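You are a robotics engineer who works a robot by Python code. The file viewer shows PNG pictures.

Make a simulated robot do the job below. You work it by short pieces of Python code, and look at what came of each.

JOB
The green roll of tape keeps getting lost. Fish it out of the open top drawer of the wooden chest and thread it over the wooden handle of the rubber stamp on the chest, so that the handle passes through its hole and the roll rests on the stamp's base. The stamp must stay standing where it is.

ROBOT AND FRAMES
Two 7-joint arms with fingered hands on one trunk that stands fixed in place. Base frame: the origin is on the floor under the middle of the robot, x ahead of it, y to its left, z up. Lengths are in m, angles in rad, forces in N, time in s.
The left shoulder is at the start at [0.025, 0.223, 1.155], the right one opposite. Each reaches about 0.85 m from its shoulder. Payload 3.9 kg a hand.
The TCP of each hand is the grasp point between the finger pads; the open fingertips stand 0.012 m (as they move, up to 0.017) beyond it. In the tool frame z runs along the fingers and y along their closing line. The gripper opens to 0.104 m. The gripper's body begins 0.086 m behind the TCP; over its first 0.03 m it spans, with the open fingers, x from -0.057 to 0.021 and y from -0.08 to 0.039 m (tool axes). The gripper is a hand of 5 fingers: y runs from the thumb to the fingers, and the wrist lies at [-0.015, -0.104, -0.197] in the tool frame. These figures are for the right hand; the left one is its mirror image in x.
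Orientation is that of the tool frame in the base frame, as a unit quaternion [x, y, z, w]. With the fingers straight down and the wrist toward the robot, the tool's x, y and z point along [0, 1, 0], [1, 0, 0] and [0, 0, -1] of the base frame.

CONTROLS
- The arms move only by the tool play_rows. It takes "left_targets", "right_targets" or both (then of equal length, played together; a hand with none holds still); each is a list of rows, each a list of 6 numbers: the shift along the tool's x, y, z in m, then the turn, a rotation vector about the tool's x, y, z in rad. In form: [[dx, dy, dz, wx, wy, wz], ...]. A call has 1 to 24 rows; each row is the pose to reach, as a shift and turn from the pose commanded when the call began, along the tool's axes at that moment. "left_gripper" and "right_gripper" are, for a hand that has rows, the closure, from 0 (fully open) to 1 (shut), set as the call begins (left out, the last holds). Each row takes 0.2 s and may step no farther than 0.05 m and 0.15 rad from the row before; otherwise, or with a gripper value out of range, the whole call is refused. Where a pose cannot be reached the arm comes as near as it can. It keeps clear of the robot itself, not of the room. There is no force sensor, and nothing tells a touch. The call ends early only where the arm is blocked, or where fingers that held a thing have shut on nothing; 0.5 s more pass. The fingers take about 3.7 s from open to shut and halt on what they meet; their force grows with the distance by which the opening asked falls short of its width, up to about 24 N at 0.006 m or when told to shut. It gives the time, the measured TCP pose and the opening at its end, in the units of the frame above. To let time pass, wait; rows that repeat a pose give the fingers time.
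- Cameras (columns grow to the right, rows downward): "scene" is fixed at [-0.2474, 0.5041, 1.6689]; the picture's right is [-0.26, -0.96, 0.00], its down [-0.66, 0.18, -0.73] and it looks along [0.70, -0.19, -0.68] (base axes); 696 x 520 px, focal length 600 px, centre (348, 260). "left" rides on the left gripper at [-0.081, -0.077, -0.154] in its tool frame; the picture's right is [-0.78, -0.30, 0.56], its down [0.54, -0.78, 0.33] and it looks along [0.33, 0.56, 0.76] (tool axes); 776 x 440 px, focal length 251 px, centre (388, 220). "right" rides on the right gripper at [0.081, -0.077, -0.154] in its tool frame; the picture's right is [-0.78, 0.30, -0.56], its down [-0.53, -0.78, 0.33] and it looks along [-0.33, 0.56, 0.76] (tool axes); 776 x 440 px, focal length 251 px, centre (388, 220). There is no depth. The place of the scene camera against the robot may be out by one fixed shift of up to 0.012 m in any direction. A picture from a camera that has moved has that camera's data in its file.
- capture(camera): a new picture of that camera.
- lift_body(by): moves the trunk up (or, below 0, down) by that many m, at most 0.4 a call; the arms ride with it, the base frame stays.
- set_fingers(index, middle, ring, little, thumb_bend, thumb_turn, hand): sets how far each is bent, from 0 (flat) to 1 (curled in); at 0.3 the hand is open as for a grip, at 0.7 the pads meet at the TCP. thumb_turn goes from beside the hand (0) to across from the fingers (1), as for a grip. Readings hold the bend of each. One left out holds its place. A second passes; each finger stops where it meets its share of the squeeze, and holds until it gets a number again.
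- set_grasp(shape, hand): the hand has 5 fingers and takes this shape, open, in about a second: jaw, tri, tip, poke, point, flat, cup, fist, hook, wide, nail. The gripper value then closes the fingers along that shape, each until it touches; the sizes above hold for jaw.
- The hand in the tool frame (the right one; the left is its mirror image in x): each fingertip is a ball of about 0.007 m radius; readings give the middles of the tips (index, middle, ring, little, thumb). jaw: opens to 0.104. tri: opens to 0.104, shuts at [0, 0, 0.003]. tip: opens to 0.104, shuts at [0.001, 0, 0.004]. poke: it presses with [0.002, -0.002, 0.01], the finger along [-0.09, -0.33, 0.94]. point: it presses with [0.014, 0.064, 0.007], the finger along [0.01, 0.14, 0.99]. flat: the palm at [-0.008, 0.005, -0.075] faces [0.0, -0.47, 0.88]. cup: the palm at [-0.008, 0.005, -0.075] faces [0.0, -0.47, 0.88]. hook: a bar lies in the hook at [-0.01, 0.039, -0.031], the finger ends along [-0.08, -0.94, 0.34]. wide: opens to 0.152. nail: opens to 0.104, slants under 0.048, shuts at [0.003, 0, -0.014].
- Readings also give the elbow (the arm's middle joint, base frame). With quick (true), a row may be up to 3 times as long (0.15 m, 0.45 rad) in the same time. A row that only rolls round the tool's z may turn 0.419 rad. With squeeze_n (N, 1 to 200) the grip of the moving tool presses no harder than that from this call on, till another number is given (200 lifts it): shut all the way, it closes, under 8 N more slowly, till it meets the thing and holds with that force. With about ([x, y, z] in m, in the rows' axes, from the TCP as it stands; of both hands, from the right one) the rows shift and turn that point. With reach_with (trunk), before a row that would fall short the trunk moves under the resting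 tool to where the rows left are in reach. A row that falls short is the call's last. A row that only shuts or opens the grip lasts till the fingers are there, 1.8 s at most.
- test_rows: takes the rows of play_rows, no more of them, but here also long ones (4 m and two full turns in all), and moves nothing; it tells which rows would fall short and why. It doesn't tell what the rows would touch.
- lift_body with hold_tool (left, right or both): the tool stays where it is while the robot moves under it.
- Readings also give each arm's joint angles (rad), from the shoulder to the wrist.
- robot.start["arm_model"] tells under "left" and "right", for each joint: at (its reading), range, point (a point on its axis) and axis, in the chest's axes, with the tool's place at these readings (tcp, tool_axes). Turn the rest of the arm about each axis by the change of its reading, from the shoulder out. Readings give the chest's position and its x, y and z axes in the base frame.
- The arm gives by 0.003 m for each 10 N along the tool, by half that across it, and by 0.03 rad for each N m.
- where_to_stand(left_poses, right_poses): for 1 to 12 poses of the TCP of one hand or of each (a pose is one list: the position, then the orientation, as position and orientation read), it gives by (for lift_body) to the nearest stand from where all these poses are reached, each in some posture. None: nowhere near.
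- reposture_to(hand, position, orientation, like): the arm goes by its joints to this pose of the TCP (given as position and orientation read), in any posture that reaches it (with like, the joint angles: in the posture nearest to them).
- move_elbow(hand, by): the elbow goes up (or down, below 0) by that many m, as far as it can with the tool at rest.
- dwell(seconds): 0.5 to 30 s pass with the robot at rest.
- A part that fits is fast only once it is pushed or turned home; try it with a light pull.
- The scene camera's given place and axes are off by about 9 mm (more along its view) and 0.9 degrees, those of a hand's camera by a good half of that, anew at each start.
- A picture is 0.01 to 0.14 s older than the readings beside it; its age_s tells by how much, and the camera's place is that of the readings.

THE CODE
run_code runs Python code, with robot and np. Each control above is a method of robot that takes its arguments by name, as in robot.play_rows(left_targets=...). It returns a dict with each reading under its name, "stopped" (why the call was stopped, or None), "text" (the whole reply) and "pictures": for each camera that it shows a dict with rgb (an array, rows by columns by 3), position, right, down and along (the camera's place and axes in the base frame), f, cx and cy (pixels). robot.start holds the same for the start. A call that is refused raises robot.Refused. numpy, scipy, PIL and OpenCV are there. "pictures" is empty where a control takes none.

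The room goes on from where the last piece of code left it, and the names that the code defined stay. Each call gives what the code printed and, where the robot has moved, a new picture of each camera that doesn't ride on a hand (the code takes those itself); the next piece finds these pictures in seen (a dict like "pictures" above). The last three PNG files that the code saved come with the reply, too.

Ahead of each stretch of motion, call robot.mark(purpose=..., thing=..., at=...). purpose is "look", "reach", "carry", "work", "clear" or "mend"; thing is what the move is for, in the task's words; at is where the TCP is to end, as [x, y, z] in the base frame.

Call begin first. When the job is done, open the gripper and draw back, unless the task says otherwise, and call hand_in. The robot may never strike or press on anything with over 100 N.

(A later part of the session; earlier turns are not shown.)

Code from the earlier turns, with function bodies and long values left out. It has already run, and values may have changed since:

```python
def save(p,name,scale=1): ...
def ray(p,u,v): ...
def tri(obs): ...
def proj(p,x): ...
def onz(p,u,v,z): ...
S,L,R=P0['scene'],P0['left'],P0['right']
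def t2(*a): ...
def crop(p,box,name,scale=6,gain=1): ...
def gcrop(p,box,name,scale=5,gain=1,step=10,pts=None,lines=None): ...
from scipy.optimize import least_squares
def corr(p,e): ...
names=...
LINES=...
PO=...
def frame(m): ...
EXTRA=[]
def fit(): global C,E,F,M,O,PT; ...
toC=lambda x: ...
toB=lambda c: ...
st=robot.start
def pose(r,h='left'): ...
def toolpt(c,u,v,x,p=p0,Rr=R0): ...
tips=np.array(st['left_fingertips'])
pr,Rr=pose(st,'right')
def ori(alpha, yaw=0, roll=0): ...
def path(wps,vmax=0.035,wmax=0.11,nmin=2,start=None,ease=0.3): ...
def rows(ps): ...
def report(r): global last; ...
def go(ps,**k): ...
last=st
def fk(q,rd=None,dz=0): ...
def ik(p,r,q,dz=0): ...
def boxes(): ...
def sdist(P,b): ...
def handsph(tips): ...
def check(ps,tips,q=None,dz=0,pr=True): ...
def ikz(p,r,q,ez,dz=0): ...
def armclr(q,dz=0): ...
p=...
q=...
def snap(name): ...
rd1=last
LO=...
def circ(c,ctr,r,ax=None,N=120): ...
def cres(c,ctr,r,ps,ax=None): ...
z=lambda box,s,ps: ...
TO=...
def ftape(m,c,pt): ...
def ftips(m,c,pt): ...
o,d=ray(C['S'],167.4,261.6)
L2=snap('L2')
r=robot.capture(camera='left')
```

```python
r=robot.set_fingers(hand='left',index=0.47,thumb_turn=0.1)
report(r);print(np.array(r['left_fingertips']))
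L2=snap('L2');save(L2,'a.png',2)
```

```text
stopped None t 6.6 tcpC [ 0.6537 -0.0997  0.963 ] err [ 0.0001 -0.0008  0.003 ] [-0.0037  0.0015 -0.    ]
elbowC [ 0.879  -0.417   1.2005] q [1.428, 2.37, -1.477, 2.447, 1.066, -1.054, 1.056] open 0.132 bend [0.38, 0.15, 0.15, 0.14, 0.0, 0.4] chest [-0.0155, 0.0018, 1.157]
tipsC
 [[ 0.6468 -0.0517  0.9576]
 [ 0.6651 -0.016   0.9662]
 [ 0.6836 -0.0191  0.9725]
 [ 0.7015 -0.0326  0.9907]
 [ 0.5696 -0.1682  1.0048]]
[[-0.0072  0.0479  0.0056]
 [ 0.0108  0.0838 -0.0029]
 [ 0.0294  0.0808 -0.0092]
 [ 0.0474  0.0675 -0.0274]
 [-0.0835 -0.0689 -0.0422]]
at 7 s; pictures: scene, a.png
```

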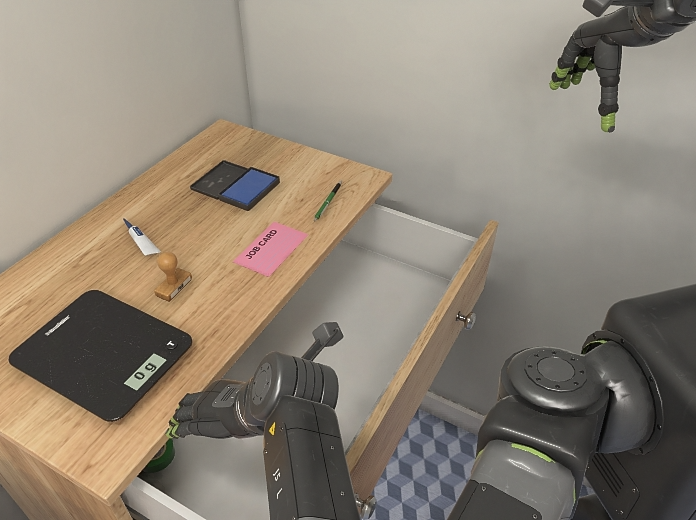

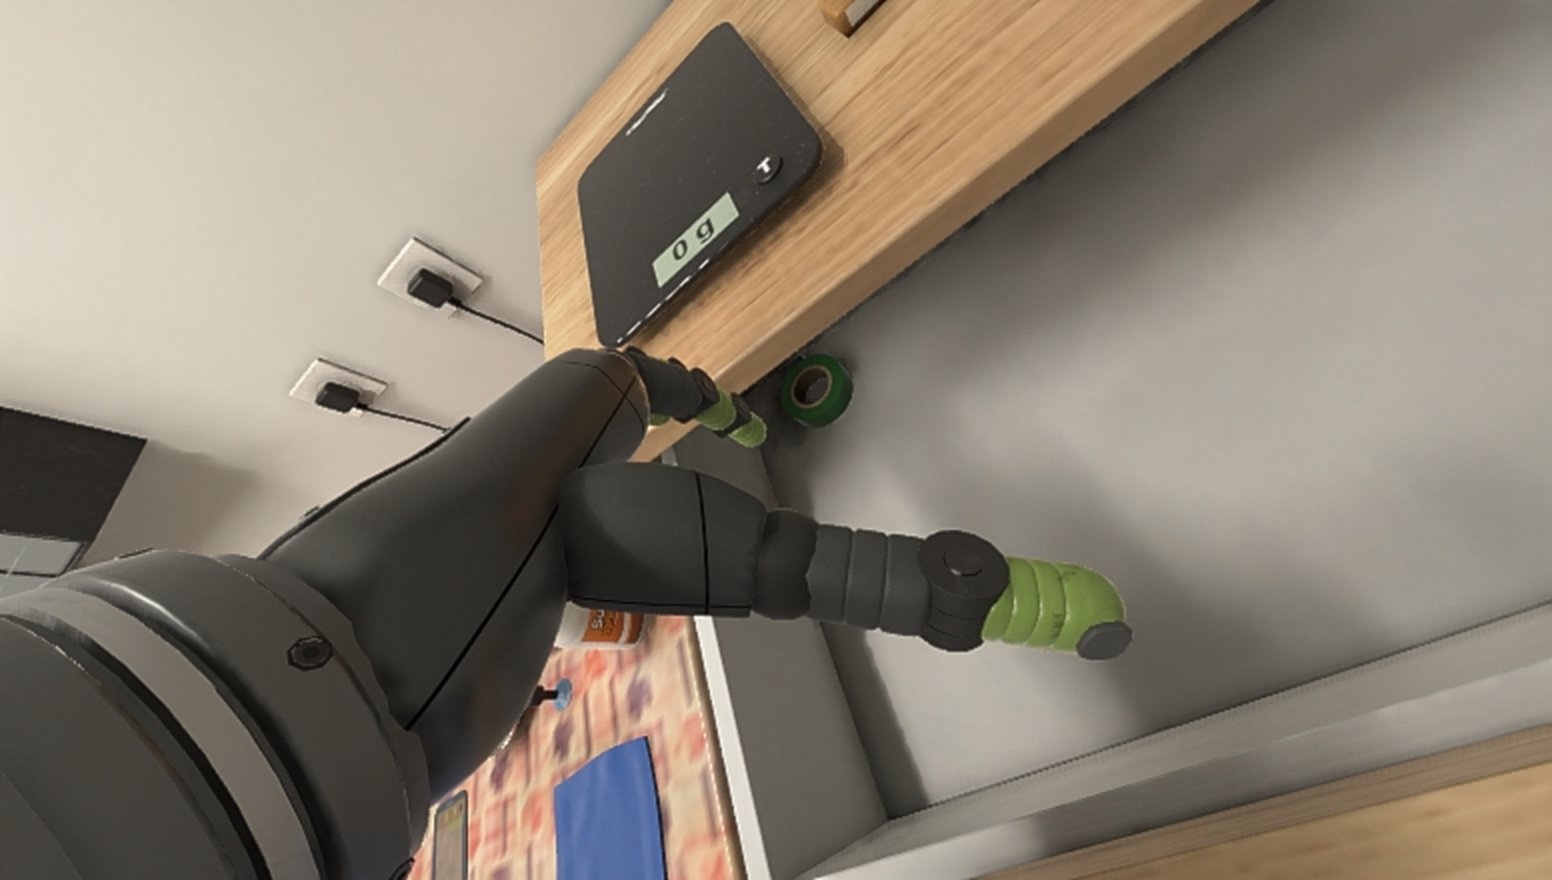

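```python
htips=np.array(last['left_fingertips']);htips[0]=[-.008,.036,.0075]
def tip_pose(c,r,t=None):
    t=htips[0] if t is None else t
    return (toB(c)-r.apply(t),r)
def hcheck(ps,tips):
    sp,sr=handsph(tips)
    for p,r in ps:
        P=toC(p+r.apply(sp))
        print(toC(p).round(3),'tip',toC(p+r.apply(tips[0])).round(3),'wrist',P[0].round(3),{k:round(float((sdist(P,b)-sr).min()),3) for k,b in boxes().items()},'floor',round(float((P[:,2]-sr).min()-M['zb']),3))
zb=M['zb'];tu,tn=M['tu'],M['tn']
ps=path([(toB([0.653,-0.118,0.935]),ori(0,0,1)),(toB([0.655,-0.108,0.87]),ori(1,1,3)),tip_pose([0.66,0.012,zb+.045],ori(12,3,7))],vmax=0.03)
hcheck(ps,htips);print(robot.test_rows(left_targets=rows(ps))['text'])
ps2=path([tip_pose([tu,tn-.012,zb+.034],ori(25,4,8)),tip_pose([tu,tn,zb+.012],ori(25,4,8))],vmax=0.02,start=ps[-1])
hcheck(ps2,htips)
ps3=path([tip_pose([tu-.004,0.02,zb+.012],ori(12,2,6)),tip_pose([tu-.012,-0.045,zb+.012],ori(0,0,4))],vmax=0.02,start=ps2[-1])
print();hcheck(ps3,htips)
print();hcheck([(toB([.655,n,zb+.013]),ori(0)) for n in (-.02,-.035,-.05,-.065)],tips)
```

```text
[ 0.653 -0.103  0.957] tip [ 0.646 -0.067  0.949] wrist [ 0.667 -0.207  1.154] {'top': 0.014, 'front': 0.083, 'ifront': 0.104, 'left': 0.087, 'side': 0.079} floor 0.175
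[ 0.653 -0.113  0.947] tip [ 0.645 -0.077  0.939] wrist [ 0.666 -0.217  1.144] {'top': 0.021, 'front': 0.068, 'ifront': 0.091, 'left': 0.08, 'side': 0.082} floor 0.165
[ 0.653 -0.118  0.924] tip [ 0.645 -0.082  0.916] wrist [ 0.663 -0.222  1.121] {'top': 0.026, 'front': 0.045, 'ifront': 0.066, 'left': 0.065, 'side': 0.082} floor 0.142
[ 0.654 -0.114  0.895] tip [ 0.646 -0.078  0.887] wrist [ 0.661 -0.219  1.092] {'top': 0.028, 'front': 0.031, 'ifront': 0.04, 'left': 0.045, 'side': 0.078} floor 0.113
[ 0.655 -0.107  0.867] tip [ 0.648 -0.071  0.86 ] wrist [ 0.657 -0.215  1.062] {'top': 0.033, 'front': 0.036, 'ifront': 0.025, 'left': 0.032, 'side': 0.073} floor 0.085
[ 0.658 -0.089  0.844] tip [ 0.651 -0.053  0.838] wrist [ 0.655 -0.205  1.035] {'top': 0.033, 'front': 0.052, 'ifront': 0.04, 'left': 0.028, 'side': 0.062} floor 0.063
[ 0.661 -0.066  0.828] tip [ 0.655 -0.029  0.824] wrist [ 0.654 -0.191  1.012] {'top': 0.028, 'front': 0.044, 'ifront': 0.061, 'left': 0.026, 'side': 0.05} floor 0.049
[ 0.664 -0.044  0.818] tip [ 0.658 -0.006  0.816] wrist [ 0.653 -0.178  0.996] {'top': 0.022, 'front': 0.036, 'ifront': 0.056, 'left': 0.023, 'side': 0.044} floor 0.041
[ 0.665 -0.03   0.814] tip [0.659 0.007 0.812] wrist [ 0.653 -0.17   0.987] {'top': 0.018, 'front': 0.033, 'ifront': 0.052, 'left': 0.022, 'side': 0.042} floor 0.038
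[ 0.666 -0.025  0.812] tip [0.66  0.012 0.812] wrist [ 0.653 -0.167  0.984] {'top': 0.018, 'front': 0.032, 'ifront': 0.051, 'left': 0.022, 'side': 0.042} floor 0.037
every row is in reach
left fingertips at the last pose, as now bent (base frame): [[0.274, 0.619, 0.818], [0.285, 0.655, 0.836], [0.269, 0.664, 0.843], [0.246, 0.663, 0.86], [0.249, 0.475, 0.83]]
[ 0.667 -0.02   0.812] tip [0.66  0.017 0.812] wrist [ 0.653 -0.166  0.981] {'top': 0.016, 'front': 0.031, 'ifront': 0.048, 'left': 0.022, 'side': 0.042} floor 0.038
[ 0.668 -0.006  0.811] tip [0.662 0.031 0.813] wrist [ 0.654 -0.161  0.971] {'top': 0.015, 'front': 0.027, 'ifront': 0.042, 'left': 0.021, 'side': 0.041} floor 0.039
[0.67  0.013 0.807] tip [0.664 0.05  0.812] wrist [ 0.655 -0.154  0.955] {'top': 0.019, 'front': 0.025, 'ifront': 0.033, 'left': 0.02, 'side': 0.04} floor 0.035
[0.672 0.032 0.8  ] tip [0.665 0.068 0.807] wrist [ 0.655 -0.143  0.938] {'top': 0.022, 'front': 0.029, 'ifront': 0.029, 'left': 0.019, 'side': 0.039} floor 0.024
[0.672 0.047 0.789] tip [0.665 0.084 0.796] wrist [ 0.656 -0.13   0.924] {'top': 0.028, 'front': 0.041, 'ifront': 0.034, 'left': 0.019, 'side': 0.039} floor 0.01
[0.672 0.053 0.776] tip [0.665 0.09  0.783] wrist [ 0.656 -0.123  0.911] {'top': 0.039, 'front': 0.047, 'ifront': 0.036, 'left': 0.019, 'side': 0.039} floor -0.002
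[0.672 0.055 0.771] tip [0.665 0.091 0.779] wrist [ 0.656 -0.122  0.907] {'top': 0.043, 'front': 0.048, 'ifront': 0.037, 'left': 0.019, 'side': 0.039} floor -0.007

[0.672 0.052 0.772] tip [0.665 0.088 0.779] wrist [ 0.656 -0.124  0.909] {'top': 0.042, 'front': 0.047, 'ifront': 0.035, 'left': 0.018, 'side': 0.038} floor -0.006
[0.672 0.042 0.773] tip [0.665 0.079 0.779] wrist [ 0.657 -0.129  0.915] {'top': 0.041, 'front': 0.041, 'ifront': 0.031, 'left': 0.018, 'side': 0.038} floor -0.002
[0.671 0.026 0.774] tip [0.664 0.063 0.779] wrist [ 0.658 -0.138  0.925] {'top': 0.041, 'front': 0.032, 'ifront': 0.027, 'left': 0.018, 'side': 0.038} floor 0.004
[0.67  0.006 0.777] tip [0.663 0.043 0.779] wrist [ 0.659 -0.148  0.937] {'top': 0.044, 'front': 0.024, 'ifront': 0.024, 'left': 0.019, 'side': 0.039} floor 0.004
[ 0.668 -0.013  0.779] tip [0.662 0.024 0.779] wrist [ 0.66  -0.158  0.949] {'top': 0.048, 'front': 0.018, 'ifront': 0.026, 'left': 0.02, 'side': 0.04} floor 0.004
[ 0.667 -0.033  0.781] tip [0.66  0.004 0.779] wrist [ 0.661 -0.166  0.96 ] {'top': 0.05, 'front': 0.016, 'ifront': 0.029, 'left': 0.021, 'side': 0.041} floor 0.004
[ 0.665 -0.052  0.783] tip [ 0.658 -0.015  0.779] wrist [ 0.662 -0.174  0.97 ] {'top': 0.054, 'front': 0.017, 'ifront': 0.035, 'left': 0.022, 'side': 0.043} floor 0.004
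[ 0.663 -0.068  0.785] tip [ 0.655 -0.032  0.779] wrist [ 0.662 -0.18   0.978] {'top': 0.06, 'front': 0.019, 'ifront': 0.036, 'left': 0.024, 'side': 0.048} floor 0.004
[ 0.661 -0.078  0.786] tip [ 0.654 -0.042  0.779] wrist [ 0.662 -0.184  0.983] {'top': 0.064, 'front': 0.021, 'ifront': 0.036, 'left': 0.025, 'side': 0.052} floor 0.004
[ 0.661 -0.081  0.787] tip [ 0.653 -0.045  0.779] wrist [ 0.662 -0.185  0.984] {'top': 0.065, 'front': 0.022, 'ifront': 0.036, 'left': 0.026, 'side': 0.054} floor 0.004

[ 0.655 -0.02   0.78 ] tip [0.649 0.039 0.777] wrist [ 0.67  -0.124  0.977] {'top': 0.033, 'front': 0.061, 'ifront': 0.069, 'left': 0.028, 'side': 0.048} floor 0.001
[ 0.655 -0.035  0.78 ] tip [0.649 0.024 0.777] wrist [ 0.67  -0.139  0.977] {'top': 0.044, 'front': 0.048, 'ifront': 0.059, 'left': 0.028, 'side': 0.051} floor 0.001
[ 0.655 -0.05   0.78 ] tip [0.649 0.009 0.777] wrist [ 0.67  -0.154  0.977] {'top': 0.057, 'front': 0.036, 'ifront': 0.05, 'left': 0.028, 'side': 0.053} floor 0.001
[ 0.655 -0.065  0.78 ] tip [ 0.649 -0.006  0.777] wrist [ 0.67  -0.169  0.977] {'top': 0.065, 'front': 0.025, 'ifront': 0.042, 'left': 0.028, 'side': 0.057} floor 0.001
at 7 s; pictures: scene
```

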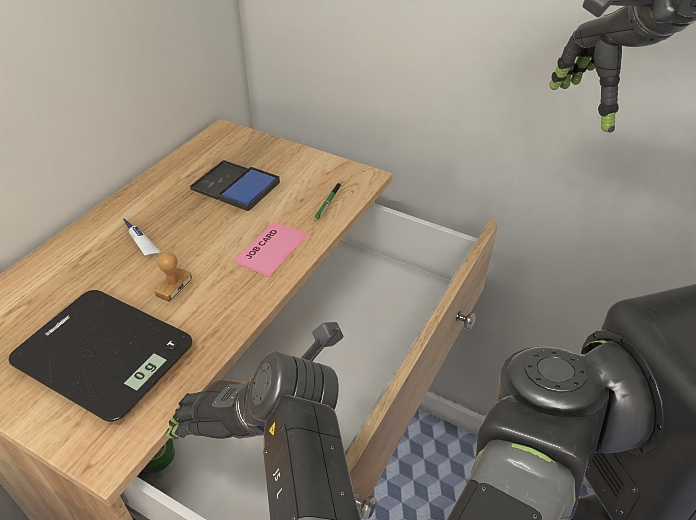

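```python
ps=path([(toB([0.653,-0.118,0.935]),ori(0,0,1)),(toB([0.655,-0.108,0.865]),ori(1,1,3)),tip_pose([0.66,0.012,zb+.037],ori(12,3,7))],vmax=0.028)
r=go(ps);print(np.array(r['left_fingertips']));print(armclr(np.array(r['left_joint angles'])))
L3=snap('L3');rd3=r
def tape_lines(c,ctr,ax=None):
    B=np.eye(3) if ax is None else ax
    top=np.array(ctr)+B[:,2]*M['tH']
    return [circ(c,top,M[k],ax) for k in ('tr','tc','ti')]+[circ(c,ctr,M['tr'],ax)]
save(L3,'a.png',2)
u,v=proj(L3,toB([tu,tn,zb+.01])).astype(int)
gcrop(L3,(u-70,v-50,u+50,v+70),'b.png',9,1.8,lines=tape_lines(L3,toB([tu,tn,zb])))
```

```text
stopped None t 9.3 tcpC [ 0.665  -0.0248  0.8065] err [-0.0011  0.0004  0.0021] [-0.0044 -0.0007  0.002 ]
elbowC [ 0.8646 -0.3243  1.1247] q [1.737, 2.072, -2.304, 2.168, 0.12, -0.972, 1.56] open 0.1384 bend [0.47, 0.15, 0.15, 0.14, 0.08, 0.1] chest [-0.0151, 0.0021, 1.1573]
tipsC
 [[ 0.6604  0.0123  0.8095]
 [ 0.6776  0.0559  0.8283]
 [ 0.6952  0.0507  0.836 ]
 [ 0.7103  0.033   0.853 ]
 [ 0.5497 -0.0837  0.8563]]
[[-0.0062  0.0367  0.0041]
 [ 0.0108  0.0838 -0.0029]
 [ 0.0294  0.0808 -0.0092]
 [ 0.0474  0.0675 -0.0274]
 [-0.105  -0.0503 -0.0753]]
(0.04, array([ 0.864, -0.326,  1.126]))
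at 9 s; pictures: scene, a.png, b.png
```

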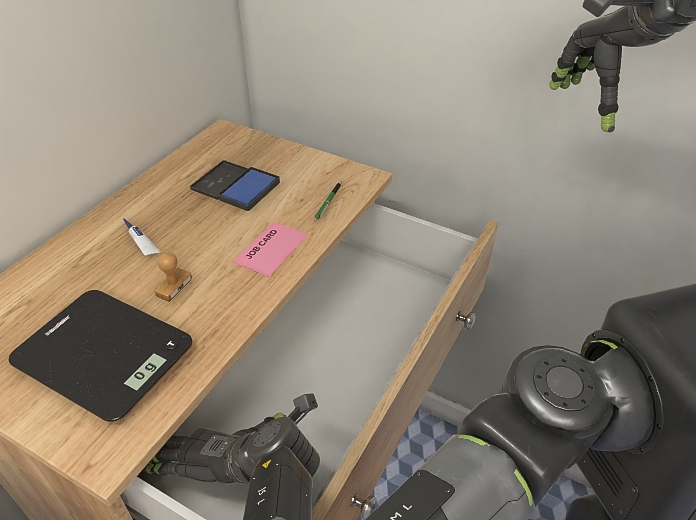

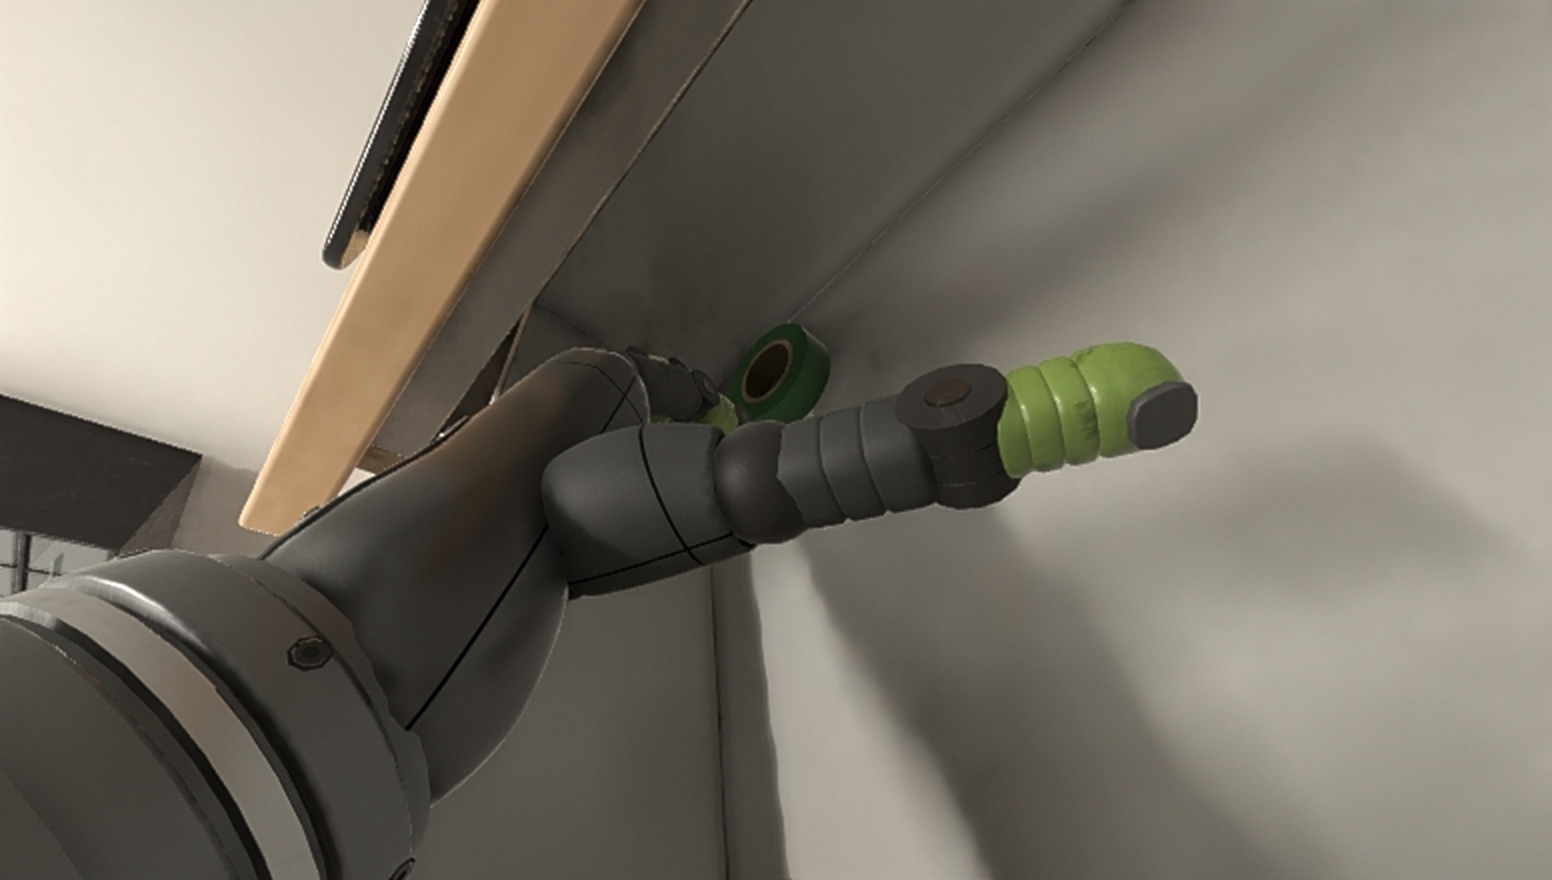

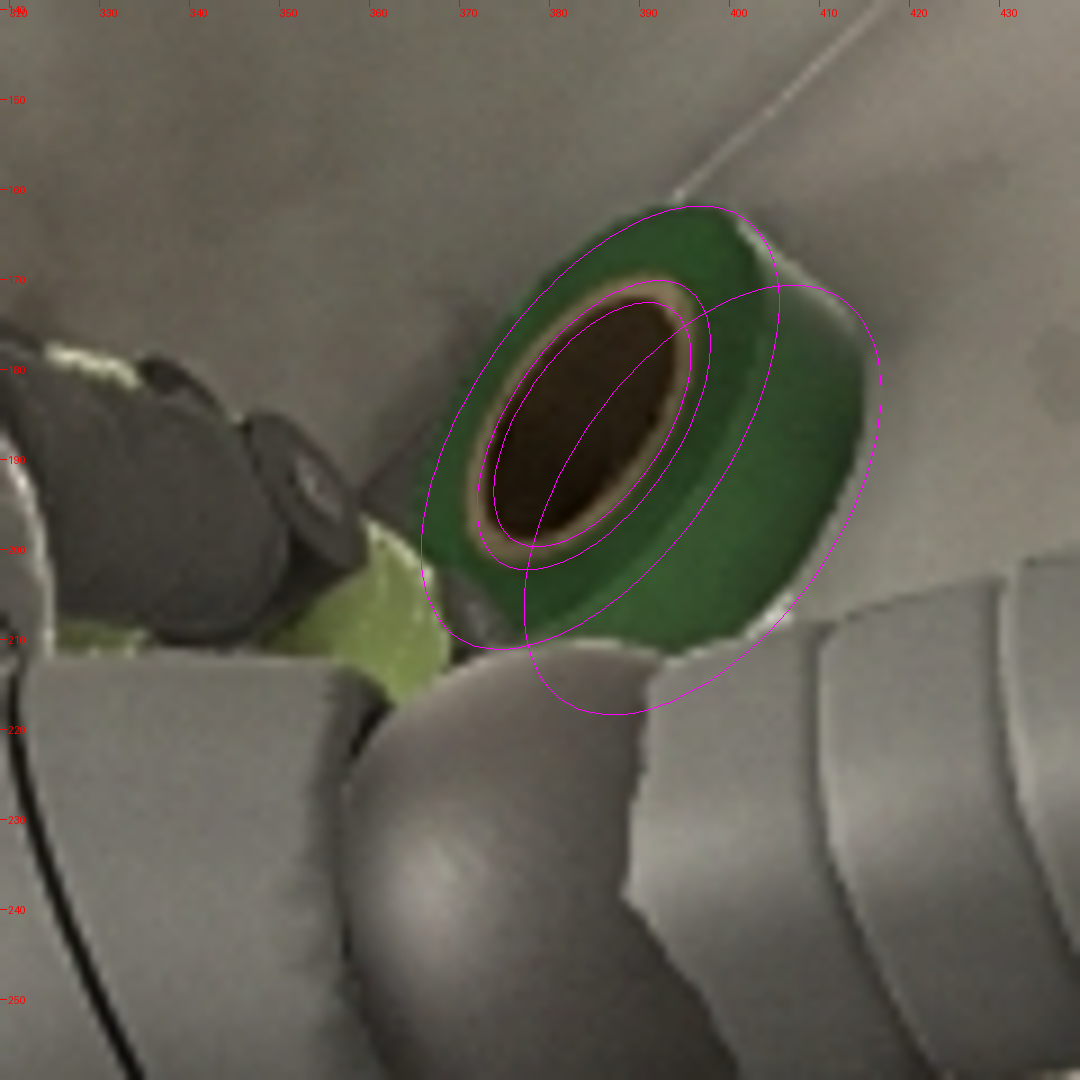

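```python
bx=(u-70,v-50)
TO+=[('L3','tr',1,z(bx,9,[(690,204),(600,235),(520,310),(455,410),(423,520),(766,310),(730,440),(640,570)])),
('L3','tc',1,z(bx,9,[(645,273),(698,330),(665,440),(600,522),(520,563),(466,510),(490,410),(560,318)])),
('L3','ti',1,z(bx,9,[(637,295),(678,345),(650,432),(595,500),(525,541),(485,495),(508,415),(565,337)])),
('L3','tr',0,z(bx,9,[(868,400),(845,500),(800,580),(750,630)]))]
LO+=[('L3','fl',[(322,0),(166,250)]),('L3','fu',[(240.5,0),(120,259)]),('L3','fll',[(356,290),(365,440)])]
names.update(M);s=fit()
zb=M['zb'];tu,tn=M['tu'],M['tn']
htips=np.array(last['left_fingertips']);htips[0]=[-.0065,.0365,.0055]
ps=path([tip_pose([tu,tn-.035,zb+.034],ori(21,4,8)),tip_pose([tu,tn-.004,zb+.028],ori(25,4,8)),tip_pose([tu,tn+.001,zb+.010],ori(24,4,8))],vmax=0.016)
hcheck(ps,htips);print(robot.test_rows(left_targets=rows(ps))['text'])
```

```text
rms 0.8233627727989667 max 5.076898159349569
{'x0': (0.7229, 0.0013), 'y0': (0.1345, 0.0013), 'th': (0.7823, 0.0021), 'H': (0.9494, 0.0008), 'W': (0.7954, 0.0015), 'D': (0.4482, 0.0017), 't': (0.0207, 0.0004), 'no': (-0.2373, 0.0005), 'ni': (-0.2202, 0.0004), 'zf': (0.9232, 0.0014), 'uf': (0.0114, 0.0015), 'ur': (0.0545, 0.001), 'ul': (0.7404, 0.0013), 'ws': (0.0124, 0.0004), 'zs': (0.8936, 0.001), 'zb': (0.7694, 0.0009), 'nf': (-0.2078, 0.0005), 'tu': (0.6641, 0.0013), 'tn': (0.09, 0.0008), 'tr': (0.031, 0.0003), 'tc': (0.0204, 0.0003), 'ti': (0.0171, 0.0003), 'tH': (0.0189, 0.0005)}
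{'scene': array([-0.0102,  0.002 ,  0.006 ,  0.0049,  0.0142,  0.0026]), 'left': array([ 0.0028, -0.0003, -0.0049,  0.0044,  0.0013,  0.0059]), 'right': array([-0.003 ,  0.0027, -0.0065, -0.0011, -0.0083,  0.0007])}
[ 0.666 -0.022  0.804] tip [0.661 0.015 0.806] wrist [ 0.652 -0.166  0.974] {'top': 0.025, 'front': 0.024, 'ifront': 0.04, 'left': 0.02, 'side': 0.04} floor 0.028
[ 0.667 -0.014  0.803] tip [0.662 0.023 0.806] wrist [ 0.652 -0.164  0.967] {'top': 0.024, 'front': 0.022, 'ifront': 0.036, 'left': 0.02, 'side': 0.04} floor 0.028
[ 0.668 -0.     0.8  ] tip [0.663 0.037 0.805] wrist [ 0.652 -0.158  0.957] {'top': 0.026, 'front': 0.021, 'ifront': 0.03, 'left': 0.019, 'side': 0.039} floor 0.028
[0.669 0.015 0.797] tip [0.664 0.051 0.804] wrist [ 0.652 -0.151  0.946] {'top': 0.027, 'front': 0.023, 'ifront': 0.027, 'left': 0.019, 'side': 0.039} floor 0.026
[0.669 0.03  0.794] tip [0.664 0.066 0.802] wrist [ 0.652 -0.142  0.937] {'top': 0.027, 'front': 0.03, 'ifront': 0.029, 'left': 0.019, 'side': 0.039} floor 0.025
[0.67  0.044 0.791] tip [0.664 0.08  0.8  ] wrist [ 0.653 -0.131  0.928] {'top': 0.026, 'front': 0.039, 'ifront': 0.033, 'left': 0.019, 'side': 0.039} floor 0.023
[0.67  0.053 0.782] tip [0.664 0.089 0.791] wrist [ 0.653 -0.123  0.918] {'top': 0.033, 'front': 0.047, 'ifront': 0.037, 'left': 0.019, 'side': 0.039} floor 0.014
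[0.669 0.055 0.773] tip [0.664 0.091 0.782] wrist [ 0.653 -0.12   0.911] {'top': 0.04, 'front': 0.05, 'ifront': 0.039, 'left': 0.019, 'side': 0.039} floor 0.005
[0.669 0.055 0.771] tip [0.664 0.091 0.779] wrist [ 0.653 -0.119  0.909] {'top': 0.042, 'front': 0.051, 'ifront': 0.039, 'left': 0.019, 'side': 0.039} floor 0.002
every row is in reach
left fingertips at the last pose, as now bent (base frame): [[0.319, 0.67, 0.783], [0.336, 0.708, 0.811], [0.319, 0.716, 0.818], [0.294, 0.713, 0.831], [0.324, 0.518, 0.805]]
at 9 s; pictures: scene
```

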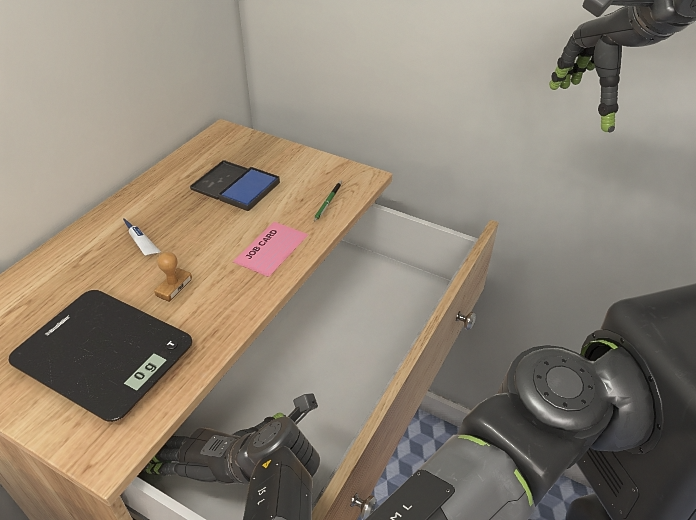

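```python
nb=toC(onz(C['L3'],394,161.5,zb))[1];print('back wall n',nb,toC(onz(C['L3'],566,0,zb)))
assert nb>0.155
ps=path([tip_pose([tu,tn-.035,zb+.036],ori(21,4,8)),tip_pose([tu,tn-.004,zb+.030],ori(25,4,8)),tip_pose([tu,tn+.001,zb+.010],ori(24,4,8))],vmax=0.015)
robot.mark(purpose='reach',thing='green roll of tape',at=[float(a) for a in ps[-1][0]])
r=go(ps);print(np.array(r['left_fingertips']));print(armclr(np.array(r['left_joint angles'])))
L4=snap('L4');save(L4,'a.png',2)
u,v=proj(L4,toB([tu,tn,zb+.01])).astype(int)
p,q=pose(r)
gcrop(L4,(u-60,v-60,u+60,v+60),'b.png',8,1.8,lines=tape_lines(L4,toB([tu,tn,zb])),pts=proj(L4,p+q.apply(r['left_fingertips'])))
```

```text
back wall n 0.14469883235913383 [0.4337 0.1474 0.7694]
Traceback (most recent call last):
  File "code21", line 3, in <module>
    assert nb>0.155
           ^^^^^^^^
AssertionError
at 9 s; pictures: none, as the robot has not moved
```

```python
ps=path([tip_pose([tu,tn-.035,zb+.036],ori(21,4,8)),tip_pose([tu,tn-.005,zb+.030],ori(24.5,4,8)),tip_pose([tu,tn-.001,zb+.010],ori(23,4,8))],vmax=0.015)
mx=max(toC(p+q.apply(htips))[:,1].max() for p,q in ps)+.007;print(mx)
assert mx<nb-0.007
robot.mark(purpose='reach',thing='green roll of tape',at=[float(a) for a in ps[-1][0]])
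r=go(ps);print(np.array(r['left_fingertips']));print(armclr(np.array(r['left_joint angles'])))
L4=snap('L4');save(L4,'a.png',2)
u,v=proj(L4,toB([tu,tn,zb+.01])).astype(int)
p,q=pose(r)
gcrop(L4,(u-60,v-60,u+60,v+60),'b.png',8,1.8,lines=tape_lines(L4,toB([tu,tn,zb])),pts=proj(L4,p+q.apply(r['left_fingertips'])))
```

```text
0.13520397279407922
stopped None t 11.7 tcpC [0.6682 0.0533 0.7719] err [-0.0012  0.0005  0.0007] [-0.006   0.0054 -0.0027]
elbowC [ 0.8114 -0.2269  1.1495] q [1.497, 1.717, -2.349, 1.873, -0.209, -0.977, 2.133] open 0.1389 bend [0.47, 0.15, 0.15, 0.14, 0.06, 0.09] chest [-0.0155, 0.003, 1.1586]
tipsC
 [[ 0.6629  0.089   0.7817]
 [ 0.6788  0.1285  0.809 ]
 [ 0.6962  0.1221  0.8162]
 [ 0.711   0.1016  0.8301]
 [ 0.5534 -0.015   0.8052]]
[[-0.0062  0.0367  0.0041]
 [ 0.0108  0.0838 -0.0029]
 [ 0.0294  0.0808 -0.0092]
 [ 0.0474  0.0675 -0.0274]
 [-0.1039 -0.0503 -0.0749]]
(0.044, array([ 0.812, -0.227,  1.147]))
at 12 s; pictures: scene, a.png, b.png
```

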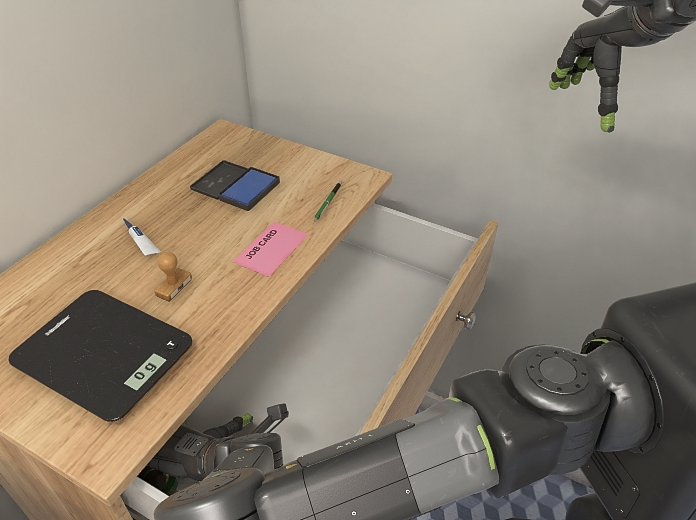

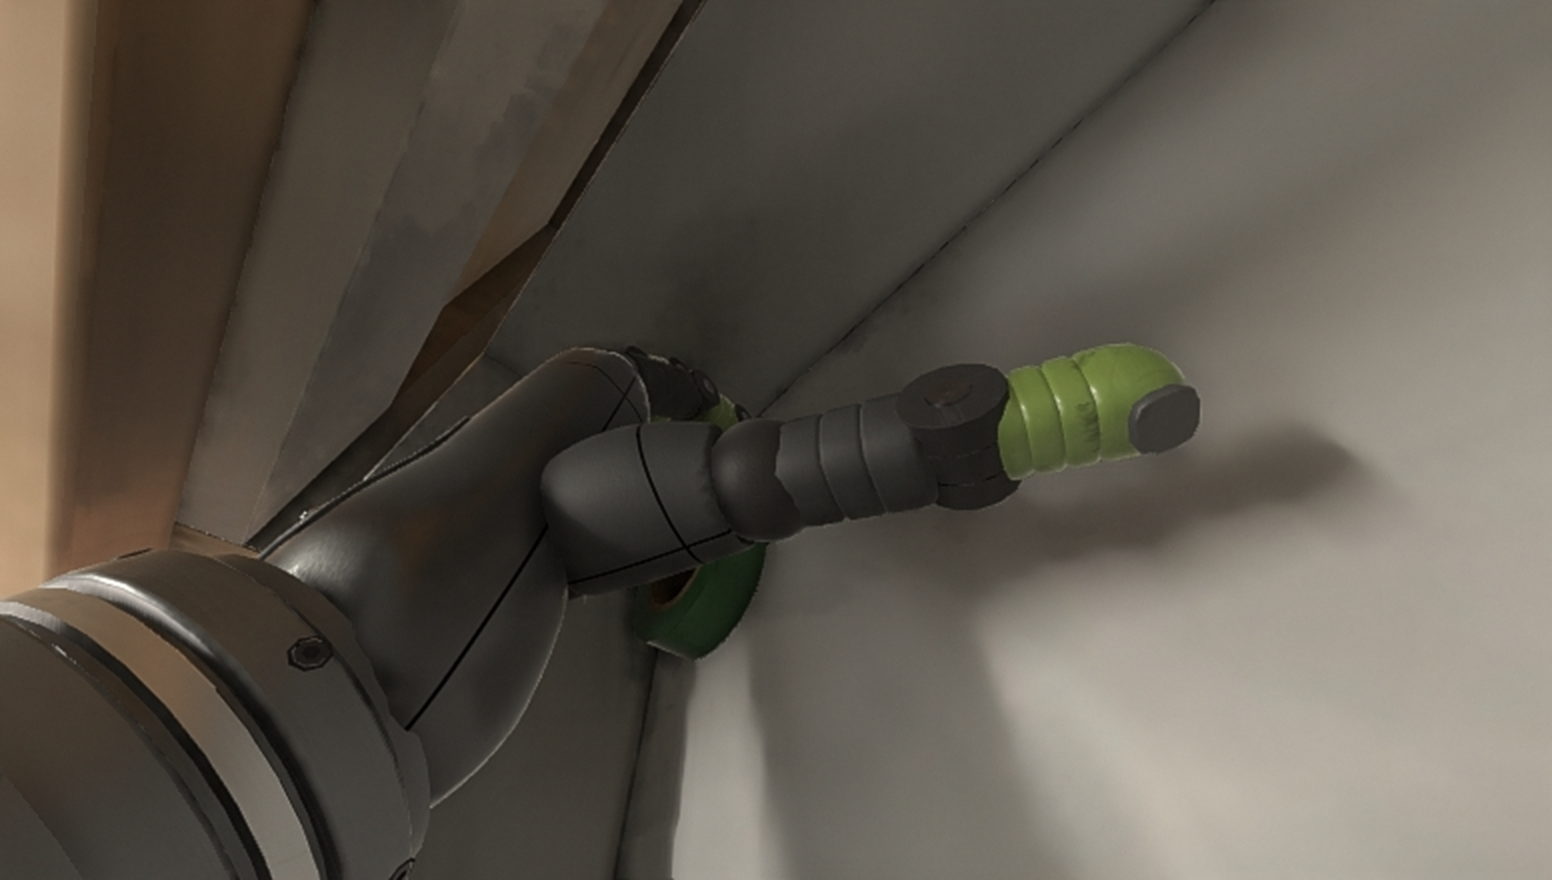

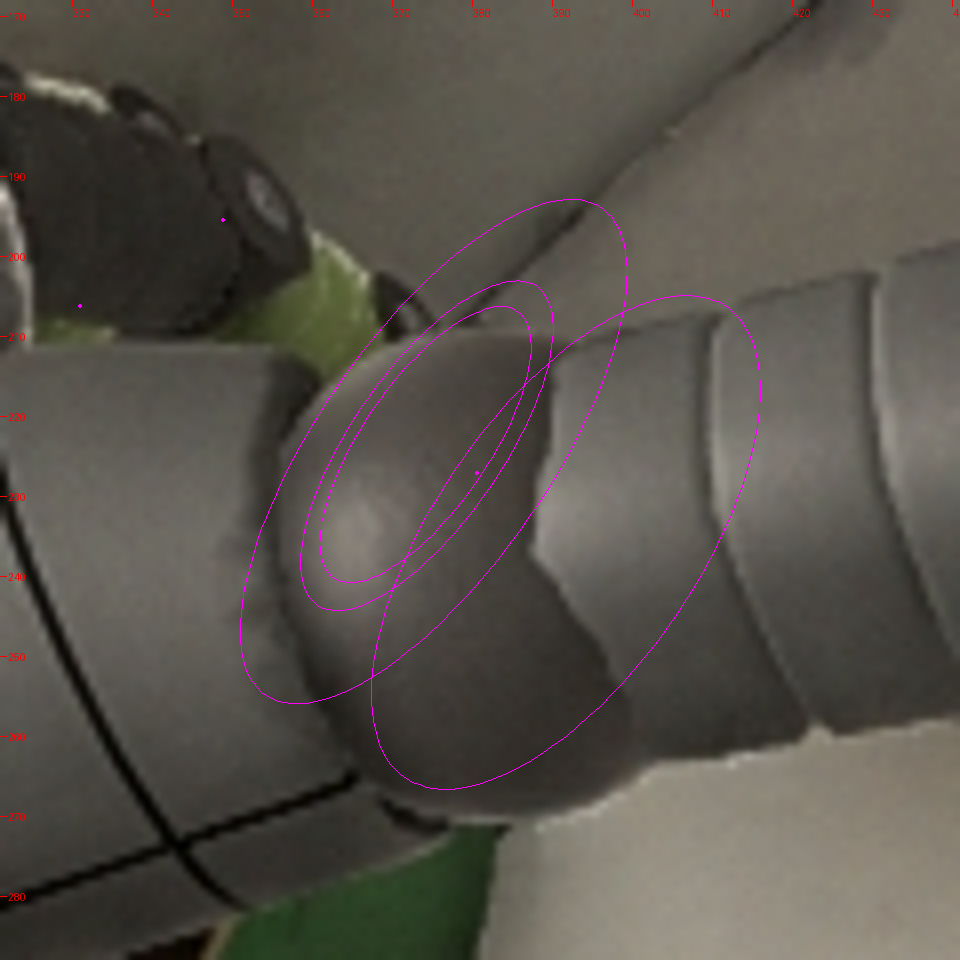

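```python
rd4=last
L5=snap('L5')
gcrop(L5,(295,245,405,345),'a.png',10,2.5)
S2=robot.capture(camera='scene')['pictures']['scene']
gcrop(S2,(115,410,235,520),'b.png',9,2.5)
print(L4['position'],L5['position'])
for u,v in [(348,330),(360,322),(372,307),(380,290),(383.5,273)]: print(toC(onz(L5,u,v,zb)))
```

```text
[0.2756 0.4776 0.8713] [0.2756 0.4776 0.8713]
[0.7123 0.022  0.7694]
[0.6979 0.0223 0.7694]
[0.6849 0.0283 0.7694]
[0.6764 0.0383 0.7694]
[0.6726 0.052  0.7694]
at 12 s; pictures: a.png, b.png
```

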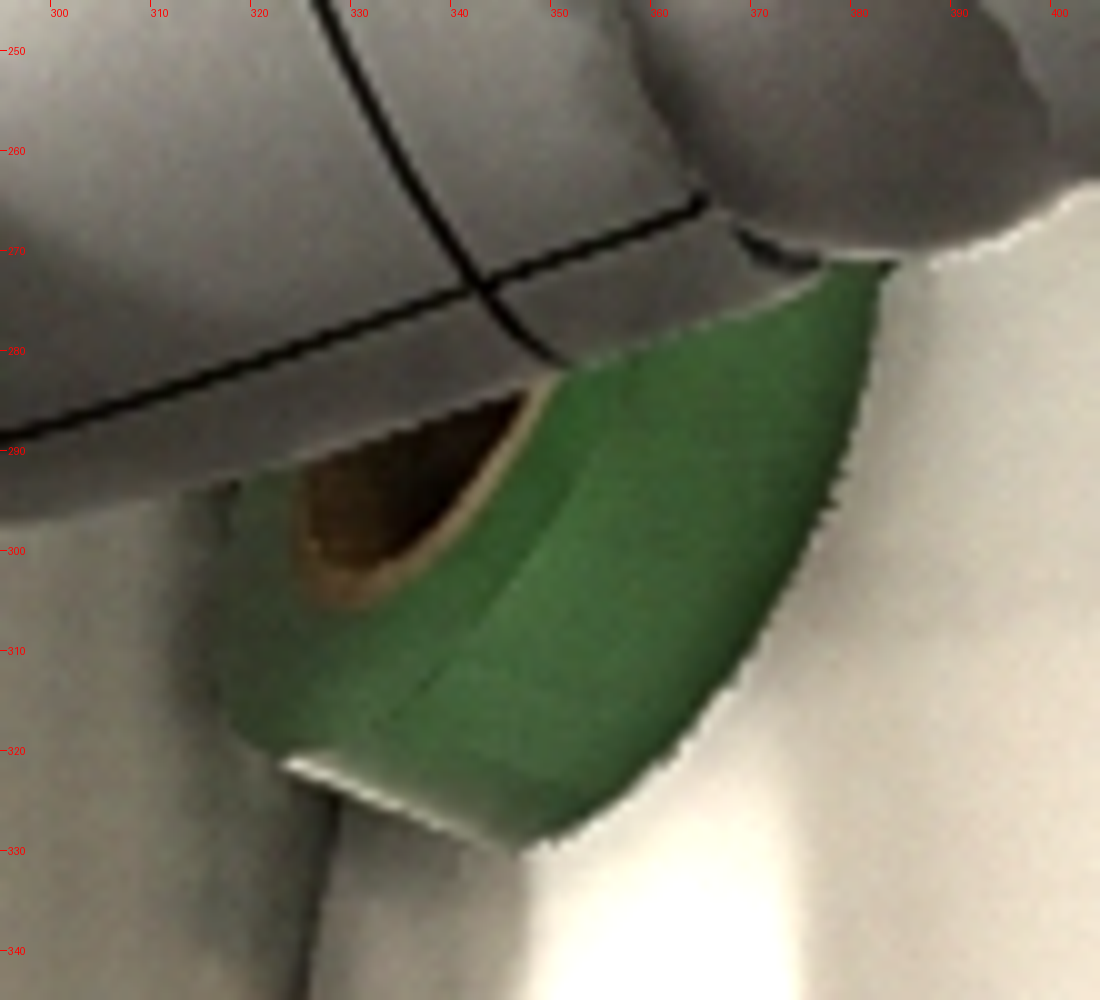

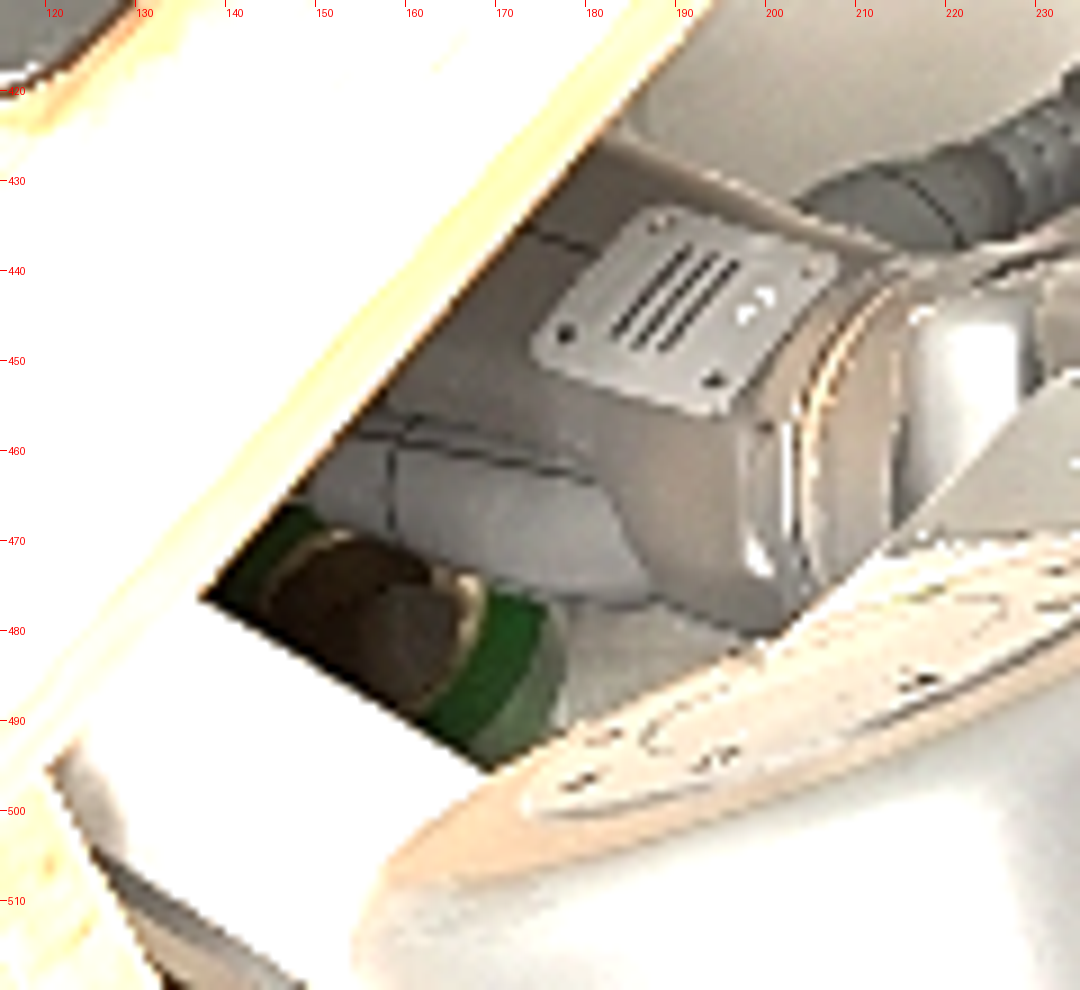

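```python
def fit_tape(obs,x0,free_z=False):
    def f(x):
        r=[]
        for c,rk,h,ps in obs: r+=cres(c,toB([x[0],x[1],(x[2] if free_z else zb)+h*M['tH']]),M[rk],ps)
        return np.array(r)
    s=least_squares(f,x0,loss='soft_l1',x_scale=.01);print('fit',s.x,'rms',np.sqrt(np.mean(s.fun**2)));return s.x
bx=(295,245)
ob=[(L5,'tr',0,z(bx,10,[(530,851),(620,800),(720,685),(810,535),(860,400),(885,280)])),(L5,'tc',1,z(bx,10,[(560,385),(490,500),(410,580),(340,610),(295,560),(290,490)])),(L5,'ti',1,z(bx,10,[(527,400),(470,490),(400,555),(345,570),(312,520)])),(L5,'tr',1,z(bx,10,[(630,380),(560,510),(440,670),(290,757),(215,680)]))]
ob2=[(C['S'],'tc',1,z((115,410),9,[(330,531),(270,575),(482,600),(470,660),(425,712)])),(C['S'],'tr',1,z((115,410),9,[(545,610),(525,680),(470,738)]))]
fit_tape(ob2,[.7,.05]);t2=fit_tape(ob,[.7,.05])
print('drawer shift px',np.abs(S2['rgb'][215:330,440:500].astype(float)-S['rgb'][215:330,440:500]).mean())
htips=np.array(last['left_fingertips']);htips[0]=[-.0065,.0365,.005]
sp,sr=handsph(htips)
def clr(p,r):
    P=toC(p+r.apply(sp));d={k:float((sdist(P,b)-sr).min()) for k,b in boxes().items()}
    d['thumbfloor']=P[-1,2]-.01-zb;d['back']=nb-(P[:,1]+sr).max();return d
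res=[]
for al in range(0,26,4):
  for yw in range(-30,31,5):
    for ro in range(10,41,4):
        a=clr(*tip_pose([t2[0]-.004,t2[1],zb+.011],ori(al,yw,ro)));b=clr(*tip_pose([t2[0]-.007,t2[1],zb+.033],ori(al,yw,ro)))
        res.append((min(min(a.values()),min(b.values())),al,yw,ro,{k:round(min(a[k],b[k]),3) for k in a}))
res.sort(key=lambda x:-x[0])
for x in res[:8]: print(x)
for x in [x for x in res if x[2]>=-15][:8]: print(x)
```

```text
fit [0.7025 0.0512] rms 0.2629792768251112
fit [0.7045 0.0526] rms 0.376054349670091
drawer shift px 4.869082125603865
(0.005411336866757779, 8, -20, 30, {'top': 0.005, 'front': 0.044, 'ifront': 0.045, 'left': 0.01, 'side': 0.031, 'thumbfloor': np.float64(0.01), 'back': np.float64(0.038)})
(0.005411336866757779, 8, -10, 30, {'top': 0.005, 'front': 0.049, 'ifront': 0.049, 'left': 0.008, 'side': 0.028, 'thumbfloor': np.float64(0.01), 'back': np.float64(0.038)})
(0.005411336866757779, 8, -5, 30, {'top': 0.005, 'front': 0.053, 'ifront': 0.052, 'left': 0.006, 'side': 0.026, 'thumbfloor': np.float64(0.01), 'back': np.float64(0.038)})
(0.005411336866757668, 8, -15, 30, {'top': 0.005, 'front': 0.046, 'ifront': 0.046, 'left': 0.011, 'side': 0.031, 'thumbfloor': np.float64(0.01), 'back': np.float64(0.038)})
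(0.005386720440475404, 8, -15, 26, {'top': 0.005, 'front': 0.05, 'ifront': 0.051, 'left': 0.007, 'side': 0.027, 'thumbfloor': np.float64(0.019), 'back': np.float64(0.038)})
(0.004868680083822137, 16, -10, 26, {'top': 0.013, 'front': 0.027, 'ifront': 0.023, 'left': 0.005, 'side': 0.025, 'thumbfloor': np.float64(0.006), 'back': np.float64(0.04)})
(0.004670431385424119, 12, -10, 26, {'top': 0.009, 'front': 0.039, 'ifront': 0.038, 'left': 0.005, 'side': 0.025, 'thumbfloor': np.float64(0.012), 'back': np.float64(0.039)})
(0.004372016498609528, 8, -10, 26, {'top': 0.005, 'front': 0.052, 'ifront': 0.053, 'left': 0.004, 'side': 0.024, 'thumbfloor': np.float64(0.019), 'back': np.float64(0.037)})
(0.005411336866757779, 8, -10, 30, {'top': 0.005, 'front': 0.049, 'ifront': 0.049, 'left': 0.008, 'side': 0.028, 'thumbfloor': np.float64(0.01), 'back': np.float64(0.038)})
(0.005411336866757779, 8, -5, 30, {'top': 0.005, 'front': 0.053, 'ifront': 0.052, 'left': 0.006, 'side': 0.026, 'thumbfloor': np.float64(0.01), 'back': np.float64(0.038)})
(0.005411336866757668, 8, -15, 30, {'top': 0.005, 'front': 0.046, 'ifront': 0.046, 'left': 0.011, 'side': 0.031, 'thumbfloor': np.float64(0.01), 'back': np.float64(0.038)})
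(0.005386720440475404, 8, -15, 26, {'top': 0.005, 'front': 0.05, 'ifront': 0.051, 'left': 0.007, 'side': 0.027, 'thumbfloor': np.float64(0.019), 'back': np.float64(0.038)})
(0.004868680083822137, 16, -10, 26, {'top': 0.013, 'front': 0.027, 'ifront': 0.023, 'left': 0.005, 'side': 0.025, 'thumbfloor': np.float64(0.006), 'back': np.float64(0.04)})
(0.004670431385424119, 12, -10, 26, {'top': 0.009, 'front': 0.039, 'ifront': 0.038, 'left': 0.005, 'side': 0.025, 'thumbfloor': np.float64(0.012), 'back': np.float64(0.039)})
(0.004372016498609528, 8, -10, 26, {'top': 0.005, 'front': 0.052, 'ifront': 0.053, 'left': 0.004, 'side': 0.024, 'thumbfloor': np.float64(0.019), 'back': np.float64(0.037)})
(np.float64(0.004354412843711519), 12, -15, 30, {'top': 0.009, 'front': 0.034, 'ifront': 0.032, 'left': 0.01, 'side': 0.031, 'thumbfloor': np.float64(0.004), 'back': np.float64(0.039)})
at 12 s; pictures: none, as the robot has not moved
```

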